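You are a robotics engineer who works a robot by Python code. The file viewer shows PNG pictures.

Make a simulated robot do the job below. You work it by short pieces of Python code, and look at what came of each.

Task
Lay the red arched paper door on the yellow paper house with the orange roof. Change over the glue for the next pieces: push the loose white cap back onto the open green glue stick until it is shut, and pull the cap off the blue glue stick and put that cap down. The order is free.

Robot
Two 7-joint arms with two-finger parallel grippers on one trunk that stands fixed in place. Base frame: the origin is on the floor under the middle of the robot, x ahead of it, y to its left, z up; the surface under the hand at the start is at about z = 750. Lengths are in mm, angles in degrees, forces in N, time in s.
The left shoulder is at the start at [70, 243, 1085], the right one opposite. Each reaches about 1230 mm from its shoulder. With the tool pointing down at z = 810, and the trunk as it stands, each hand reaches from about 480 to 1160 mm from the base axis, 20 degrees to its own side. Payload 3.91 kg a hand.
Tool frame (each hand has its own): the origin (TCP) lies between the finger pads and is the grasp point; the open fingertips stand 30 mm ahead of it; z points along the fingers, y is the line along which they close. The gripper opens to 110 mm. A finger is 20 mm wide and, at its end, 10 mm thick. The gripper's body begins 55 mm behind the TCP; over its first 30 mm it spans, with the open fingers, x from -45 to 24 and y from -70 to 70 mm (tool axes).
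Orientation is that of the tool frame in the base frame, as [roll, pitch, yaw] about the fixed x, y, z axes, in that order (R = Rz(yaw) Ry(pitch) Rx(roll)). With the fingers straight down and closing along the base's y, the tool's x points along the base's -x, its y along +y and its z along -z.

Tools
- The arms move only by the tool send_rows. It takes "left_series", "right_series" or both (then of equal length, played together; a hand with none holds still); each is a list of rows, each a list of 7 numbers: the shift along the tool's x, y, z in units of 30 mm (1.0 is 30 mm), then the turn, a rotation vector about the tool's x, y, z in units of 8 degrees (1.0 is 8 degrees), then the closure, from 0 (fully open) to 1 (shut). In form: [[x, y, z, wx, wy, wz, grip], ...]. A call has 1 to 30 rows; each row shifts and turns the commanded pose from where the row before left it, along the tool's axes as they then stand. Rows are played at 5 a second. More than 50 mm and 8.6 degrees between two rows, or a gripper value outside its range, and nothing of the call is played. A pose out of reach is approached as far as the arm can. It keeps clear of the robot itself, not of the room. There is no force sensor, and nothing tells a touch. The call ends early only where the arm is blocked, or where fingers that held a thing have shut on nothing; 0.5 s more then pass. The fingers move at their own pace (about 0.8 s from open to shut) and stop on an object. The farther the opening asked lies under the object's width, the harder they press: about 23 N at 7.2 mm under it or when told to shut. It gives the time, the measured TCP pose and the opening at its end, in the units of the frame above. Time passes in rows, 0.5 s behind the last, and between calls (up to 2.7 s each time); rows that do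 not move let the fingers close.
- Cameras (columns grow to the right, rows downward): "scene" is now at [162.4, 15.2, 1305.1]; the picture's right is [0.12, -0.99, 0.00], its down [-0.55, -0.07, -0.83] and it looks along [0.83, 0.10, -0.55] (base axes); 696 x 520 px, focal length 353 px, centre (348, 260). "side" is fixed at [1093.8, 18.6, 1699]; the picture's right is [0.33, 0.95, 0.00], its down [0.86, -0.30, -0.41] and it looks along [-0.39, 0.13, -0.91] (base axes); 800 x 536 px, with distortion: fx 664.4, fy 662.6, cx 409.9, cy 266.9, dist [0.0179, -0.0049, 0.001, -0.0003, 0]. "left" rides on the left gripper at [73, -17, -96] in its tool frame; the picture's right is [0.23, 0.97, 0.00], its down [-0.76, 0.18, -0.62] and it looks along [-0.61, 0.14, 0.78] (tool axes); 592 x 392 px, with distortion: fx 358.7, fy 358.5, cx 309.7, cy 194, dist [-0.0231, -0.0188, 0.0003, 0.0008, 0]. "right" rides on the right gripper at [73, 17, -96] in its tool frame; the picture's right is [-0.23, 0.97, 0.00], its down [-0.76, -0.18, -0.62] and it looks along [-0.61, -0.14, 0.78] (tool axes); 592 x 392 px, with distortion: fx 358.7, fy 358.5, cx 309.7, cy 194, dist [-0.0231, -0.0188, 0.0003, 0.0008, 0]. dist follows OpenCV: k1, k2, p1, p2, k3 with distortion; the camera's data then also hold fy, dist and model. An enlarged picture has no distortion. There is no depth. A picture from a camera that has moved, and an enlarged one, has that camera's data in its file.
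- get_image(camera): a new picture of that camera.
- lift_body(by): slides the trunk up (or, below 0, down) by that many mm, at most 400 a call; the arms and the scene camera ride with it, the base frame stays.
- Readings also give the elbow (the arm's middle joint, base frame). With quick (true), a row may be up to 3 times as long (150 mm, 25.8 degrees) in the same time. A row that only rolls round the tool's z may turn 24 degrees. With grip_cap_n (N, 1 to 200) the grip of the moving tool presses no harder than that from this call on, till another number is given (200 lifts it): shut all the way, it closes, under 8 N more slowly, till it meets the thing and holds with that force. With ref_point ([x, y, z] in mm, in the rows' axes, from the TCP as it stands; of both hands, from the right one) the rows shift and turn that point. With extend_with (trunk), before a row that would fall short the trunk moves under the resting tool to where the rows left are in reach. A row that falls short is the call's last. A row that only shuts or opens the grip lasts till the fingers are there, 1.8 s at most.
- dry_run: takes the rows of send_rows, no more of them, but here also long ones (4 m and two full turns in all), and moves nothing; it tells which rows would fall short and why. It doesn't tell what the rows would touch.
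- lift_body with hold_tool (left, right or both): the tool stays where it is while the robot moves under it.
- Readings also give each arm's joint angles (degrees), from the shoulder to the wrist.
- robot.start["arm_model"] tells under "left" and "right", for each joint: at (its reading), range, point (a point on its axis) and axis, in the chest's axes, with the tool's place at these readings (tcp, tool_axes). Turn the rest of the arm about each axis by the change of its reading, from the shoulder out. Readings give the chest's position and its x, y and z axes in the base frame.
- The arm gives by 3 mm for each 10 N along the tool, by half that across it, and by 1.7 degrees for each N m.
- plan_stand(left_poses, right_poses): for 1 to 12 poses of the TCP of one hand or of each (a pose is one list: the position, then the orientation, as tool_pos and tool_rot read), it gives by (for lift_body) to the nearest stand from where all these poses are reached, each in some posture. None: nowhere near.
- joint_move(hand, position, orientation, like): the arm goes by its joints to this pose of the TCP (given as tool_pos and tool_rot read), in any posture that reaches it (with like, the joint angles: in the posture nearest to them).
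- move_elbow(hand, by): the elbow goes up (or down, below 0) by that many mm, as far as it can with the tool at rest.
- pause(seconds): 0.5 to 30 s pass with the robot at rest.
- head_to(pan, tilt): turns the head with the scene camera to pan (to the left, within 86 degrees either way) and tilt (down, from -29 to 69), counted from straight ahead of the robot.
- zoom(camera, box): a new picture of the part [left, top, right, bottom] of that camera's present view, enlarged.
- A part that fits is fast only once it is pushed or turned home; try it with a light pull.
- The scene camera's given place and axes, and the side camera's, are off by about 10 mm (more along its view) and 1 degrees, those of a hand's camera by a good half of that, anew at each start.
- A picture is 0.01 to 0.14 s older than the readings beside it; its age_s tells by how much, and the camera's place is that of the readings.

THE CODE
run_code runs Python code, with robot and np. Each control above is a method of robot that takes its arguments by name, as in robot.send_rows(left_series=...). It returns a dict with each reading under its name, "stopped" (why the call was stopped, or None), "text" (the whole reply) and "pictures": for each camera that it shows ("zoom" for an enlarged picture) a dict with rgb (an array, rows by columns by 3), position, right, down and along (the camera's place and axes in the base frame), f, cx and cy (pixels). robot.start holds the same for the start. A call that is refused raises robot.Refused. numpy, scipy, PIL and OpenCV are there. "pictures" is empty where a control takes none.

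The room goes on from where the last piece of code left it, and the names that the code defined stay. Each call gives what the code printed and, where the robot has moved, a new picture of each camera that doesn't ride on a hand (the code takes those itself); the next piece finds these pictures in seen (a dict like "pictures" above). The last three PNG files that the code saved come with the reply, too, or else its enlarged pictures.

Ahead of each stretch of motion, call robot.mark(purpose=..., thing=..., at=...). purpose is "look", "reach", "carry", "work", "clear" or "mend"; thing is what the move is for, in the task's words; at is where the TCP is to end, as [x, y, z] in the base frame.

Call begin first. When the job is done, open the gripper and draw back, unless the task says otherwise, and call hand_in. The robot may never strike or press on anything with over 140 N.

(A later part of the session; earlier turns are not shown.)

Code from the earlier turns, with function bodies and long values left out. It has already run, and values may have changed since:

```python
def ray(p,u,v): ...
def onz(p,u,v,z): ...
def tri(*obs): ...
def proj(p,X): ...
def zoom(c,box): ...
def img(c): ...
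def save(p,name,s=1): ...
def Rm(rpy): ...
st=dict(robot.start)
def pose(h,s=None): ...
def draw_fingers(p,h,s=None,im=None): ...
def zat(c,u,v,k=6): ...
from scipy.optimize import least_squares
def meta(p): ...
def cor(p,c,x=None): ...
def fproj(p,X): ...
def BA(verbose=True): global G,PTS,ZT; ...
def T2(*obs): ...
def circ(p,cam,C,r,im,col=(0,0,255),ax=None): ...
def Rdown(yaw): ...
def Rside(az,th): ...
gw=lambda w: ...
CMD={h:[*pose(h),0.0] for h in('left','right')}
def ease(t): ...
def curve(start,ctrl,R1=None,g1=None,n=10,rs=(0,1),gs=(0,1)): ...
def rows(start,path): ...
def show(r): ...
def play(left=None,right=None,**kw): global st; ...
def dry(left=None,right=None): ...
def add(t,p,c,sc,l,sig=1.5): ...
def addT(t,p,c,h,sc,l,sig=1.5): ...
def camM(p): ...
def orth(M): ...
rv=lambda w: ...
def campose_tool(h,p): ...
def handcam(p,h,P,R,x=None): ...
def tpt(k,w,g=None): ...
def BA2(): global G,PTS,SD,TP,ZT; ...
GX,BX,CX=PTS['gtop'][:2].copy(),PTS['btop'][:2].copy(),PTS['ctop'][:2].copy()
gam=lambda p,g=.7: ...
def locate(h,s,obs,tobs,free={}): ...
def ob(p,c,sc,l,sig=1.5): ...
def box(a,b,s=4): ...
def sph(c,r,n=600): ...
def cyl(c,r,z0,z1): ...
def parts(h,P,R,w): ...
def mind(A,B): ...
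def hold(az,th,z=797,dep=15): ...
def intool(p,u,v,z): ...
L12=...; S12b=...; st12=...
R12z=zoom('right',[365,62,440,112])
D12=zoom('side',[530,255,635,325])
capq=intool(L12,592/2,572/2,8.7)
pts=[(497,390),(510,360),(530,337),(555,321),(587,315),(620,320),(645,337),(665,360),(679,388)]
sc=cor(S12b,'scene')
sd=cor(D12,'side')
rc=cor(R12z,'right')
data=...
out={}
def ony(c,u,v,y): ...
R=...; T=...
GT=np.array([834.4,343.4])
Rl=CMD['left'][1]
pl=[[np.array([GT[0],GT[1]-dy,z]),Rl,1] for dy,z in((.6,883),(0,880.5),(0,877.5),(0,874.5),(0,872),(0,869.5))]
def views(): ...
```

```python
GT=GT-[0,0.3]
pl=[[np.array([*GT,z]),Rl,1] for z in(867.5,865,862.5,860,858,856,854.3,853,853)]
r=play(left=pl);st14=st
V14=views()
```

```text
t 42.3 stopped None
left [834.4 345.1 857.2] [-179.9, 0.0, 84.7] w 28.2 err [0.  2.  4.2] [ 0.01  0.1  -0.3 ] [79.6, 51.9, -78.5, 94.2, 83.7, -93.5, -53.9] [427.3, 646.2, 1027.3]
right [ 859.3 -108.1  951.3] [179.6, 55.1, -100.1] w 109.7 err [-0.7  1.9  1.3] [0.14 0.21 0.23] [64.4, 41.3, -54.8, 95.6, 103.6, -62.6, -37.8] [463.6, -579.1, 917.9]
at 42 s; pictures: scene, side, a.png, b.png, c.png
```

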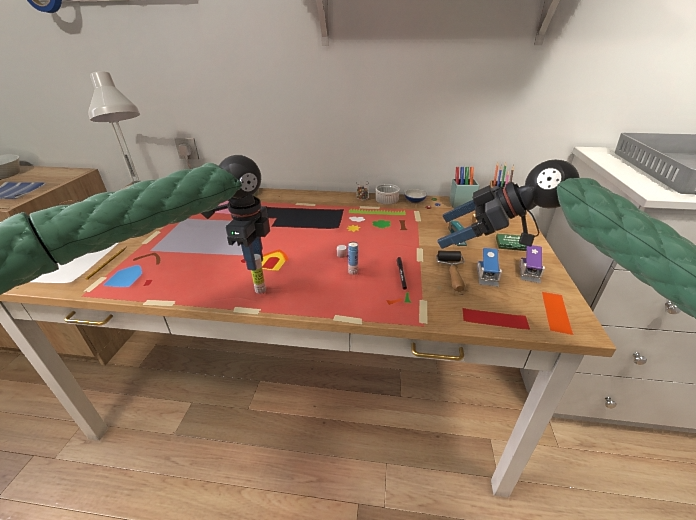

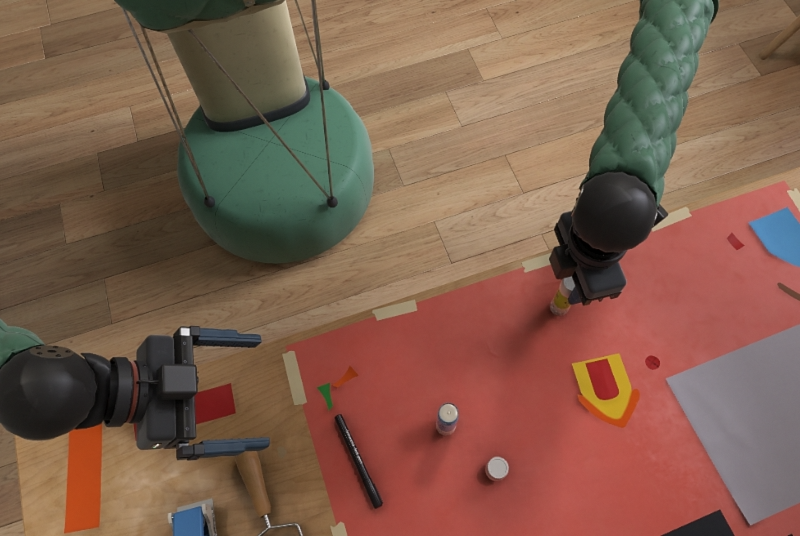

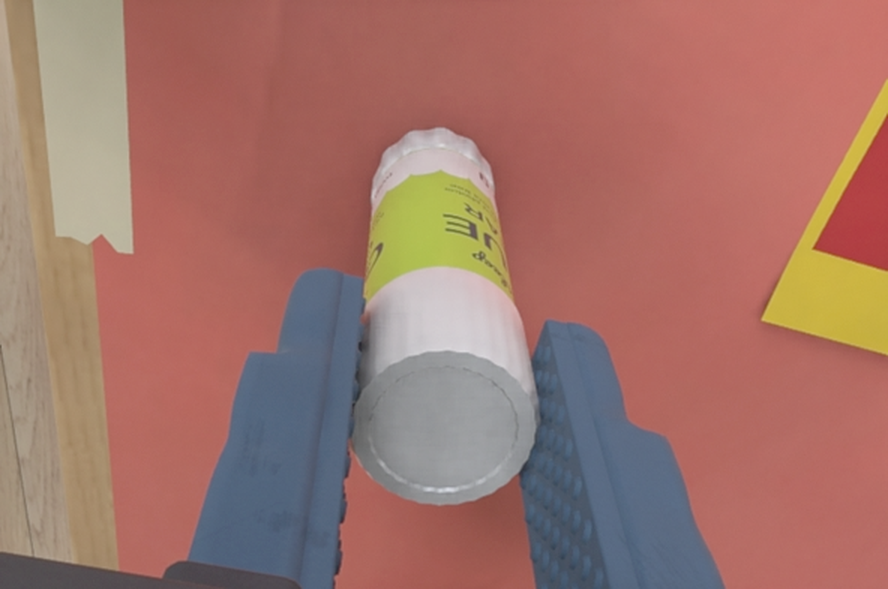

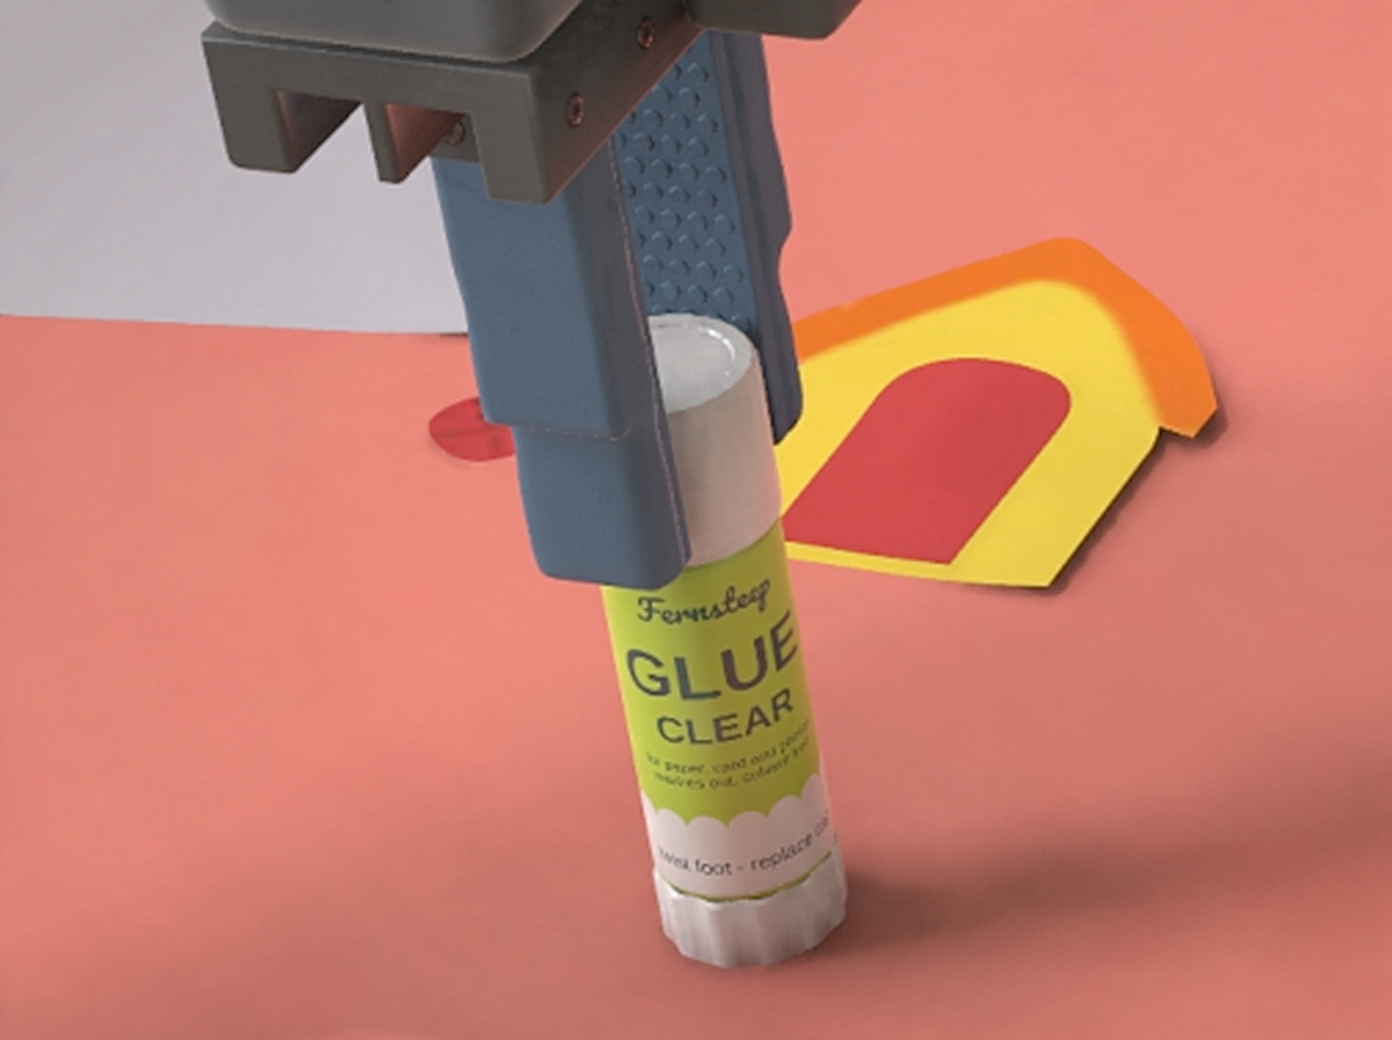

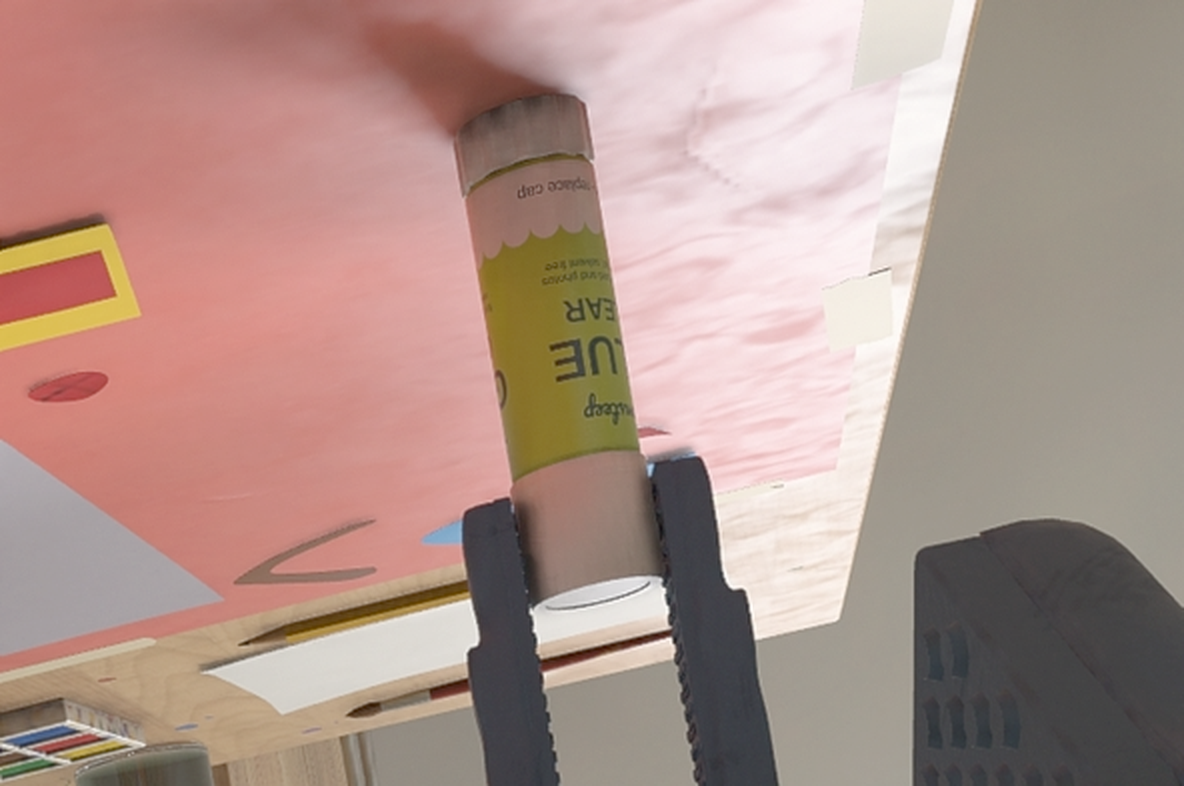

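```python
robot.mark(purpose='work',thing='white cap on the green glue stick (light pull to check it holds)',at=[*map(float,GT),865.0])
pl=[[np.array([*GT,z]),Rl,1] for z in(856,859.5,863,865)]
r=play(left=pl);st15=st
V15=views()
```

```text
t 43.4 stopped None
left [834.2 342.1 864.9] [-179.9, 0.1, 84.7] w 28.2 err [-0.2 -1.  -0.1] [-0.09  0.11 -0.3 ] [79.9, 52.0, -78.1, 94.5, 83.9, -94.0, -53.7] [424.4, 647.3, 1028.3]
right [ 859.6 -107.9  951.6] [179.6, 55.1, -100.1] w 109.7 err [-0.4  2.1  1.6] [0.14 0.21 0.23] [64.4, 41.4, -54.8, 95.7, 103.6, -62.5, -37.7] [460.7, -576.7, 919.0]
at 43 s; pictures: scene, side, a.png, b.png, c.png
```

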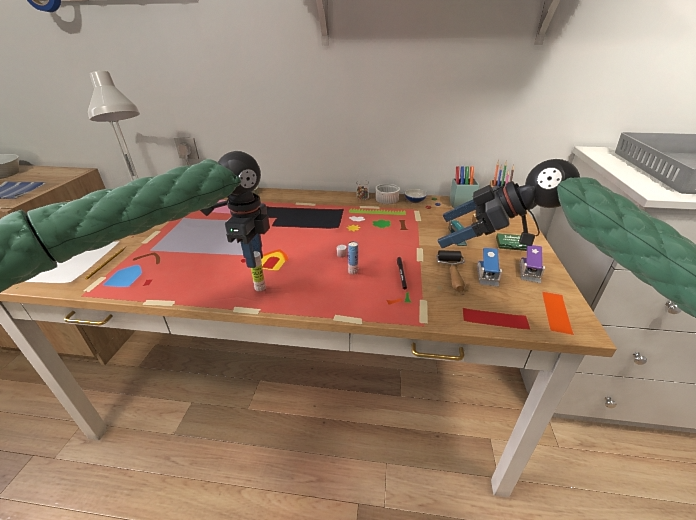

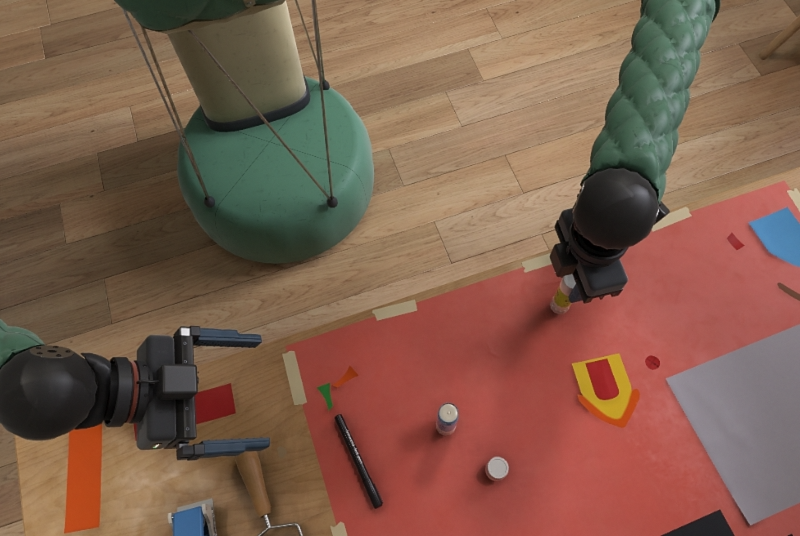

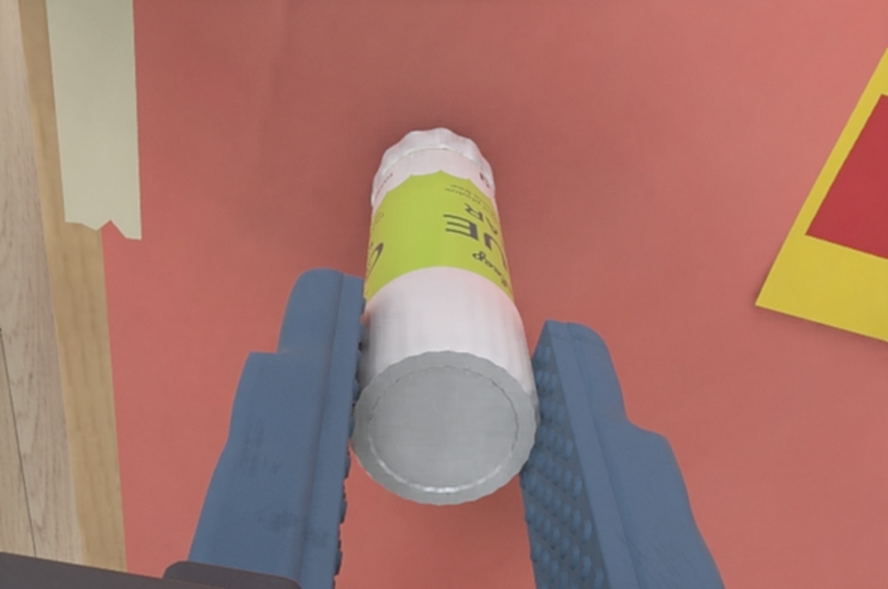

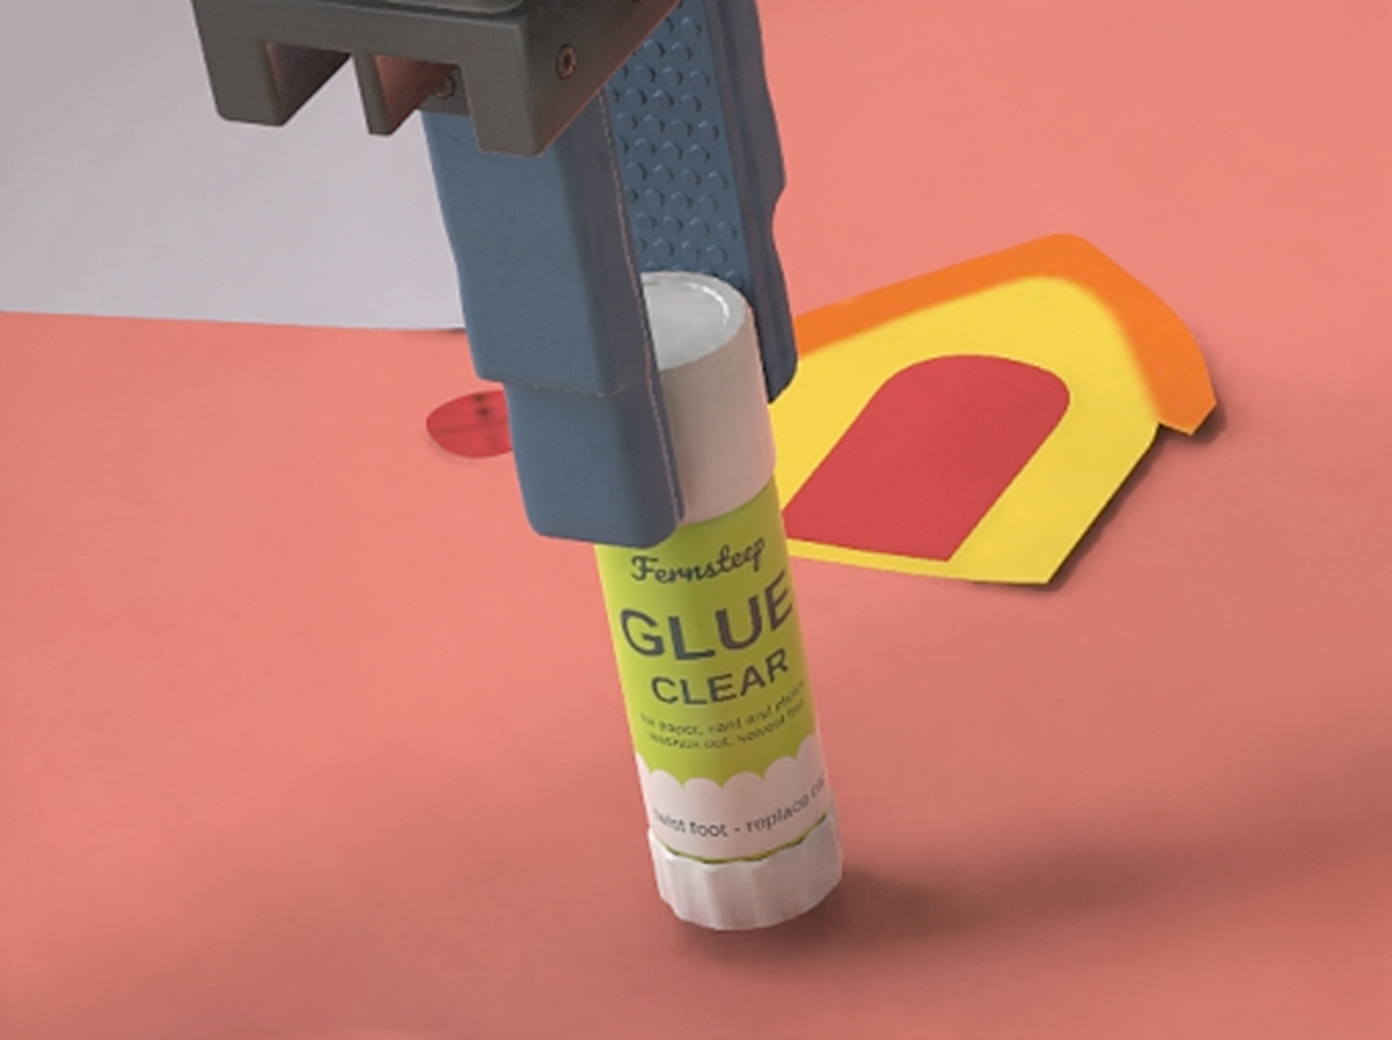

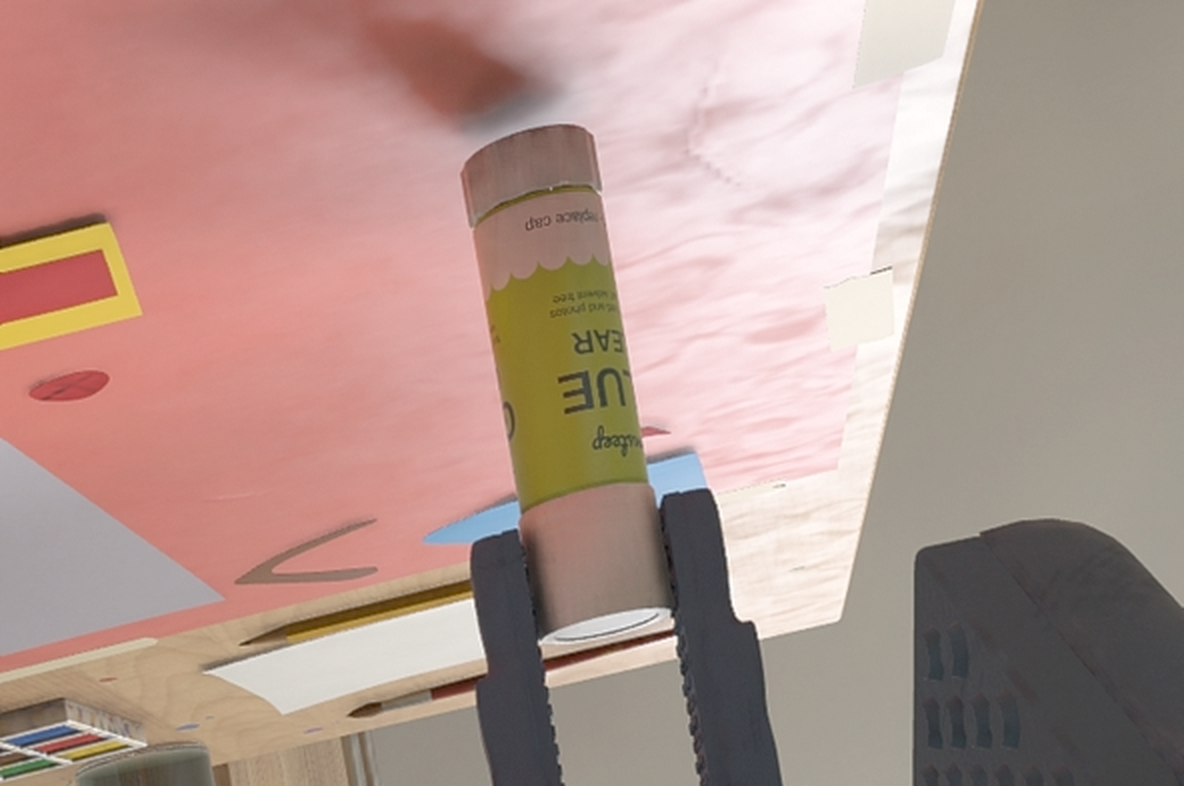

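```python
robot.mark(purpose='carry',thing='shut green glue stick',at=[*map(float,GT),858.5])
r=play(left=[[np.array([*GT,z]),Rl,1] for z in(863,860.3,858.5)])
END=np.array([770.,430.,1000.])
robot.mark(purpose='clear',thing='green glue stick',at=[*map(float,END)])
s=CMD['left']
pl=[[s[0],Rl,g] for g in(gw(30),gw(44),gw(56))]
pl+=curve(pl[-1],[[*GT,930],[*GT,985],END],g1=0,n=11,gs=(0,.7))
r=play(left=pl)
Eg=zoom('scene',[230,245,310,305]);Eb=zoom('scene',[325,228,415,296]);Ed=zoom('side',[400,260,700,500])
save(Eg,'a',1.5);save(Eb,'b',1.5);save(Ed,'c',1.5)
```

```text
t 44.3 stopped None
left [835.3 343.2 858.4] [-179.9, 0.1, 84.7] w 28.2 err [ 0.9  0.1 -0.1] [-0.09  0.11 -0.3 ] [79.5, 52.0, -78.2, 94.5, 83.6, -93.6, -53.7] [425.3, 645.0, 1028.7]
right [ 859.7 -107.8  951.3] [179.6, 55.1, -100.1] w 109.7 err [-0.3  2.2  1.3] [0.14 0.21 0.23] [64.4, 41.4, -54.8, 95.7, 103.6, -62.5, -37.7] [460.7, -576.7, 919.0]
t 48.0 stopped None
left [770.2 432.  998. ] [179.8, 0.3, 84.6] w 109.7 err [ 0.2  2.  -2. ] [-0.32 -0.17 -0.4 ] [88.0, 62.0, -74.8, 100.4, 91.3, -102.7, -57.1] [358.8, 702.7, 1080.0]
right [ 860.4 -108.2  949.7] [179.6, 55.1, -100.1] w 109.7 err [ 0.4  1.8 -0.3] [0.14 0.21 0.23] [64.6, 41.3, -54.7, 95.6, 103.7, -62.8, -37.6] [460.9, -576.2, 918.6]
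at 48 s; pictures: scene, side, a.png, b.png, c.png
```

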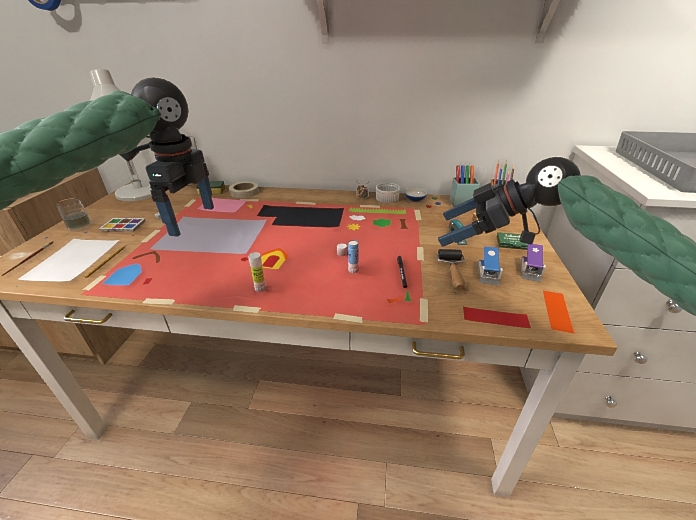

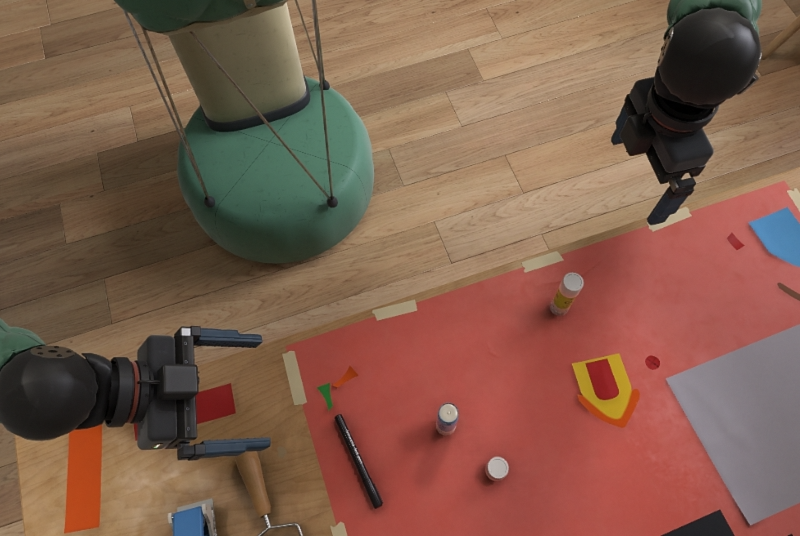

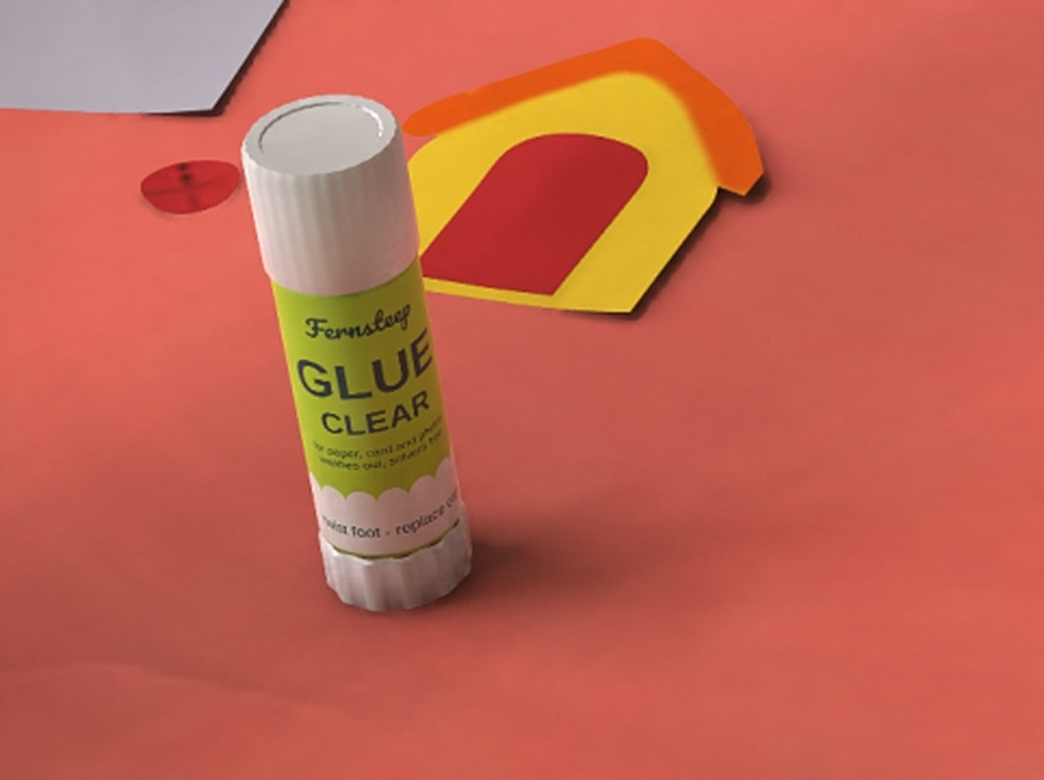

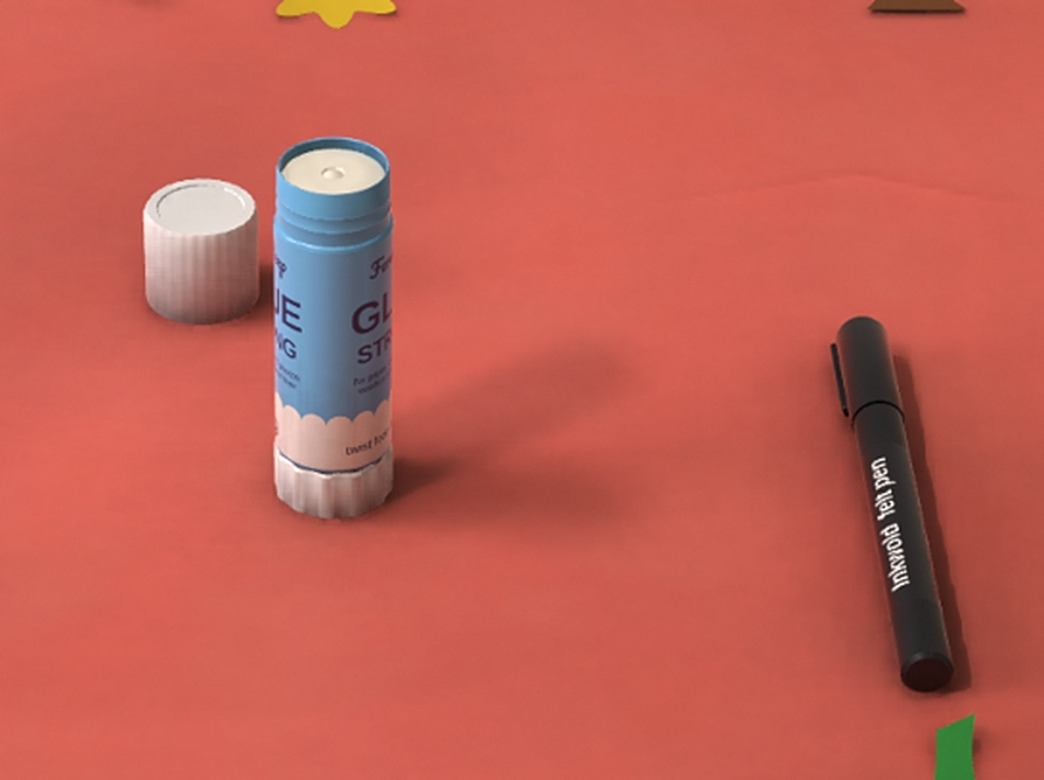

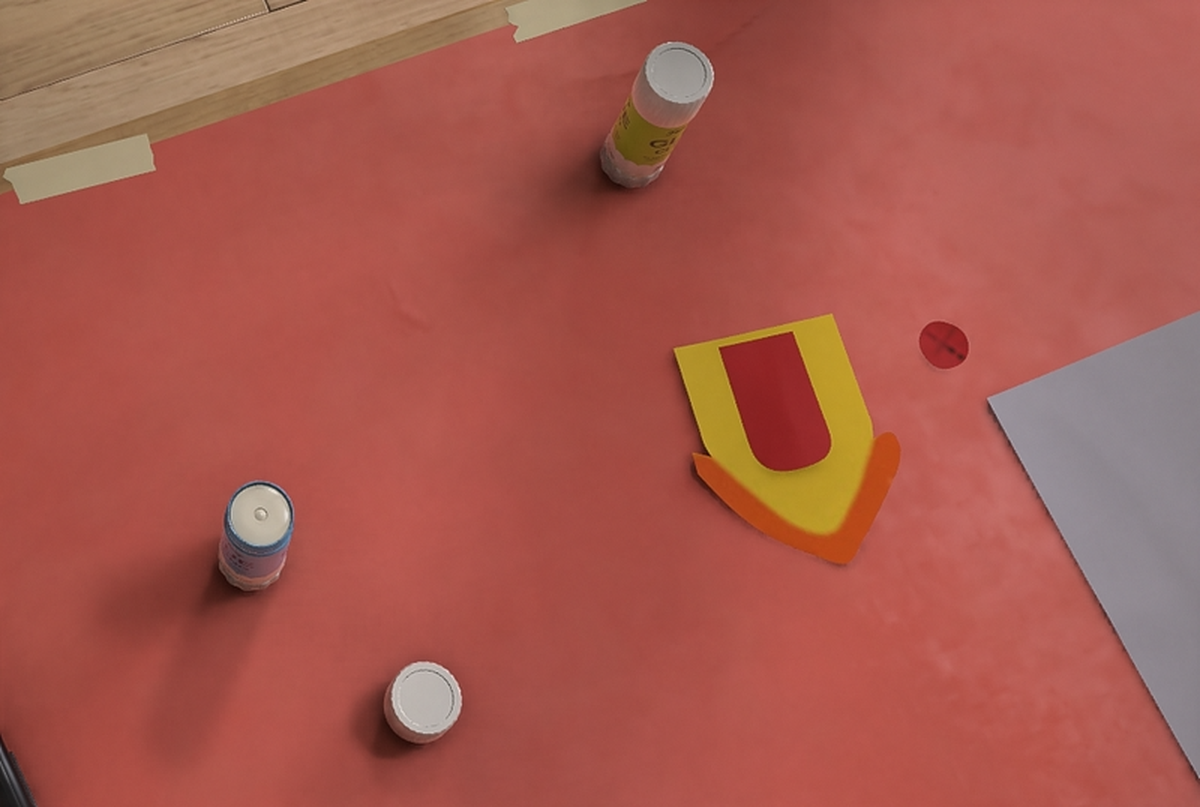

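```python
print(T2((Eg,'scene',321/1.5,134/1.5),(Ed,'side',679/1.5,72/1.5)),PTS['btop'],PTS['gtop'])
print(T2((Eg,'scene',630/1.5,311/1.5),(Ed,'side',674/1.5,348/1.5)),PTS['hr'])
```

```text
(array([834.37, 342.5 , 850.29]), [0.1, 0.1]) [943.02 119.96 850.37] [833.97 342.75 841.9 ]
(array([920.38, 322.81, 752.58]), [0.1, 0.1]) [920.16 323.98 752.39]
at 48 s; pictures: none, as the robot has not moved
```

Request:
hand_in()

```text
Handed in.
```

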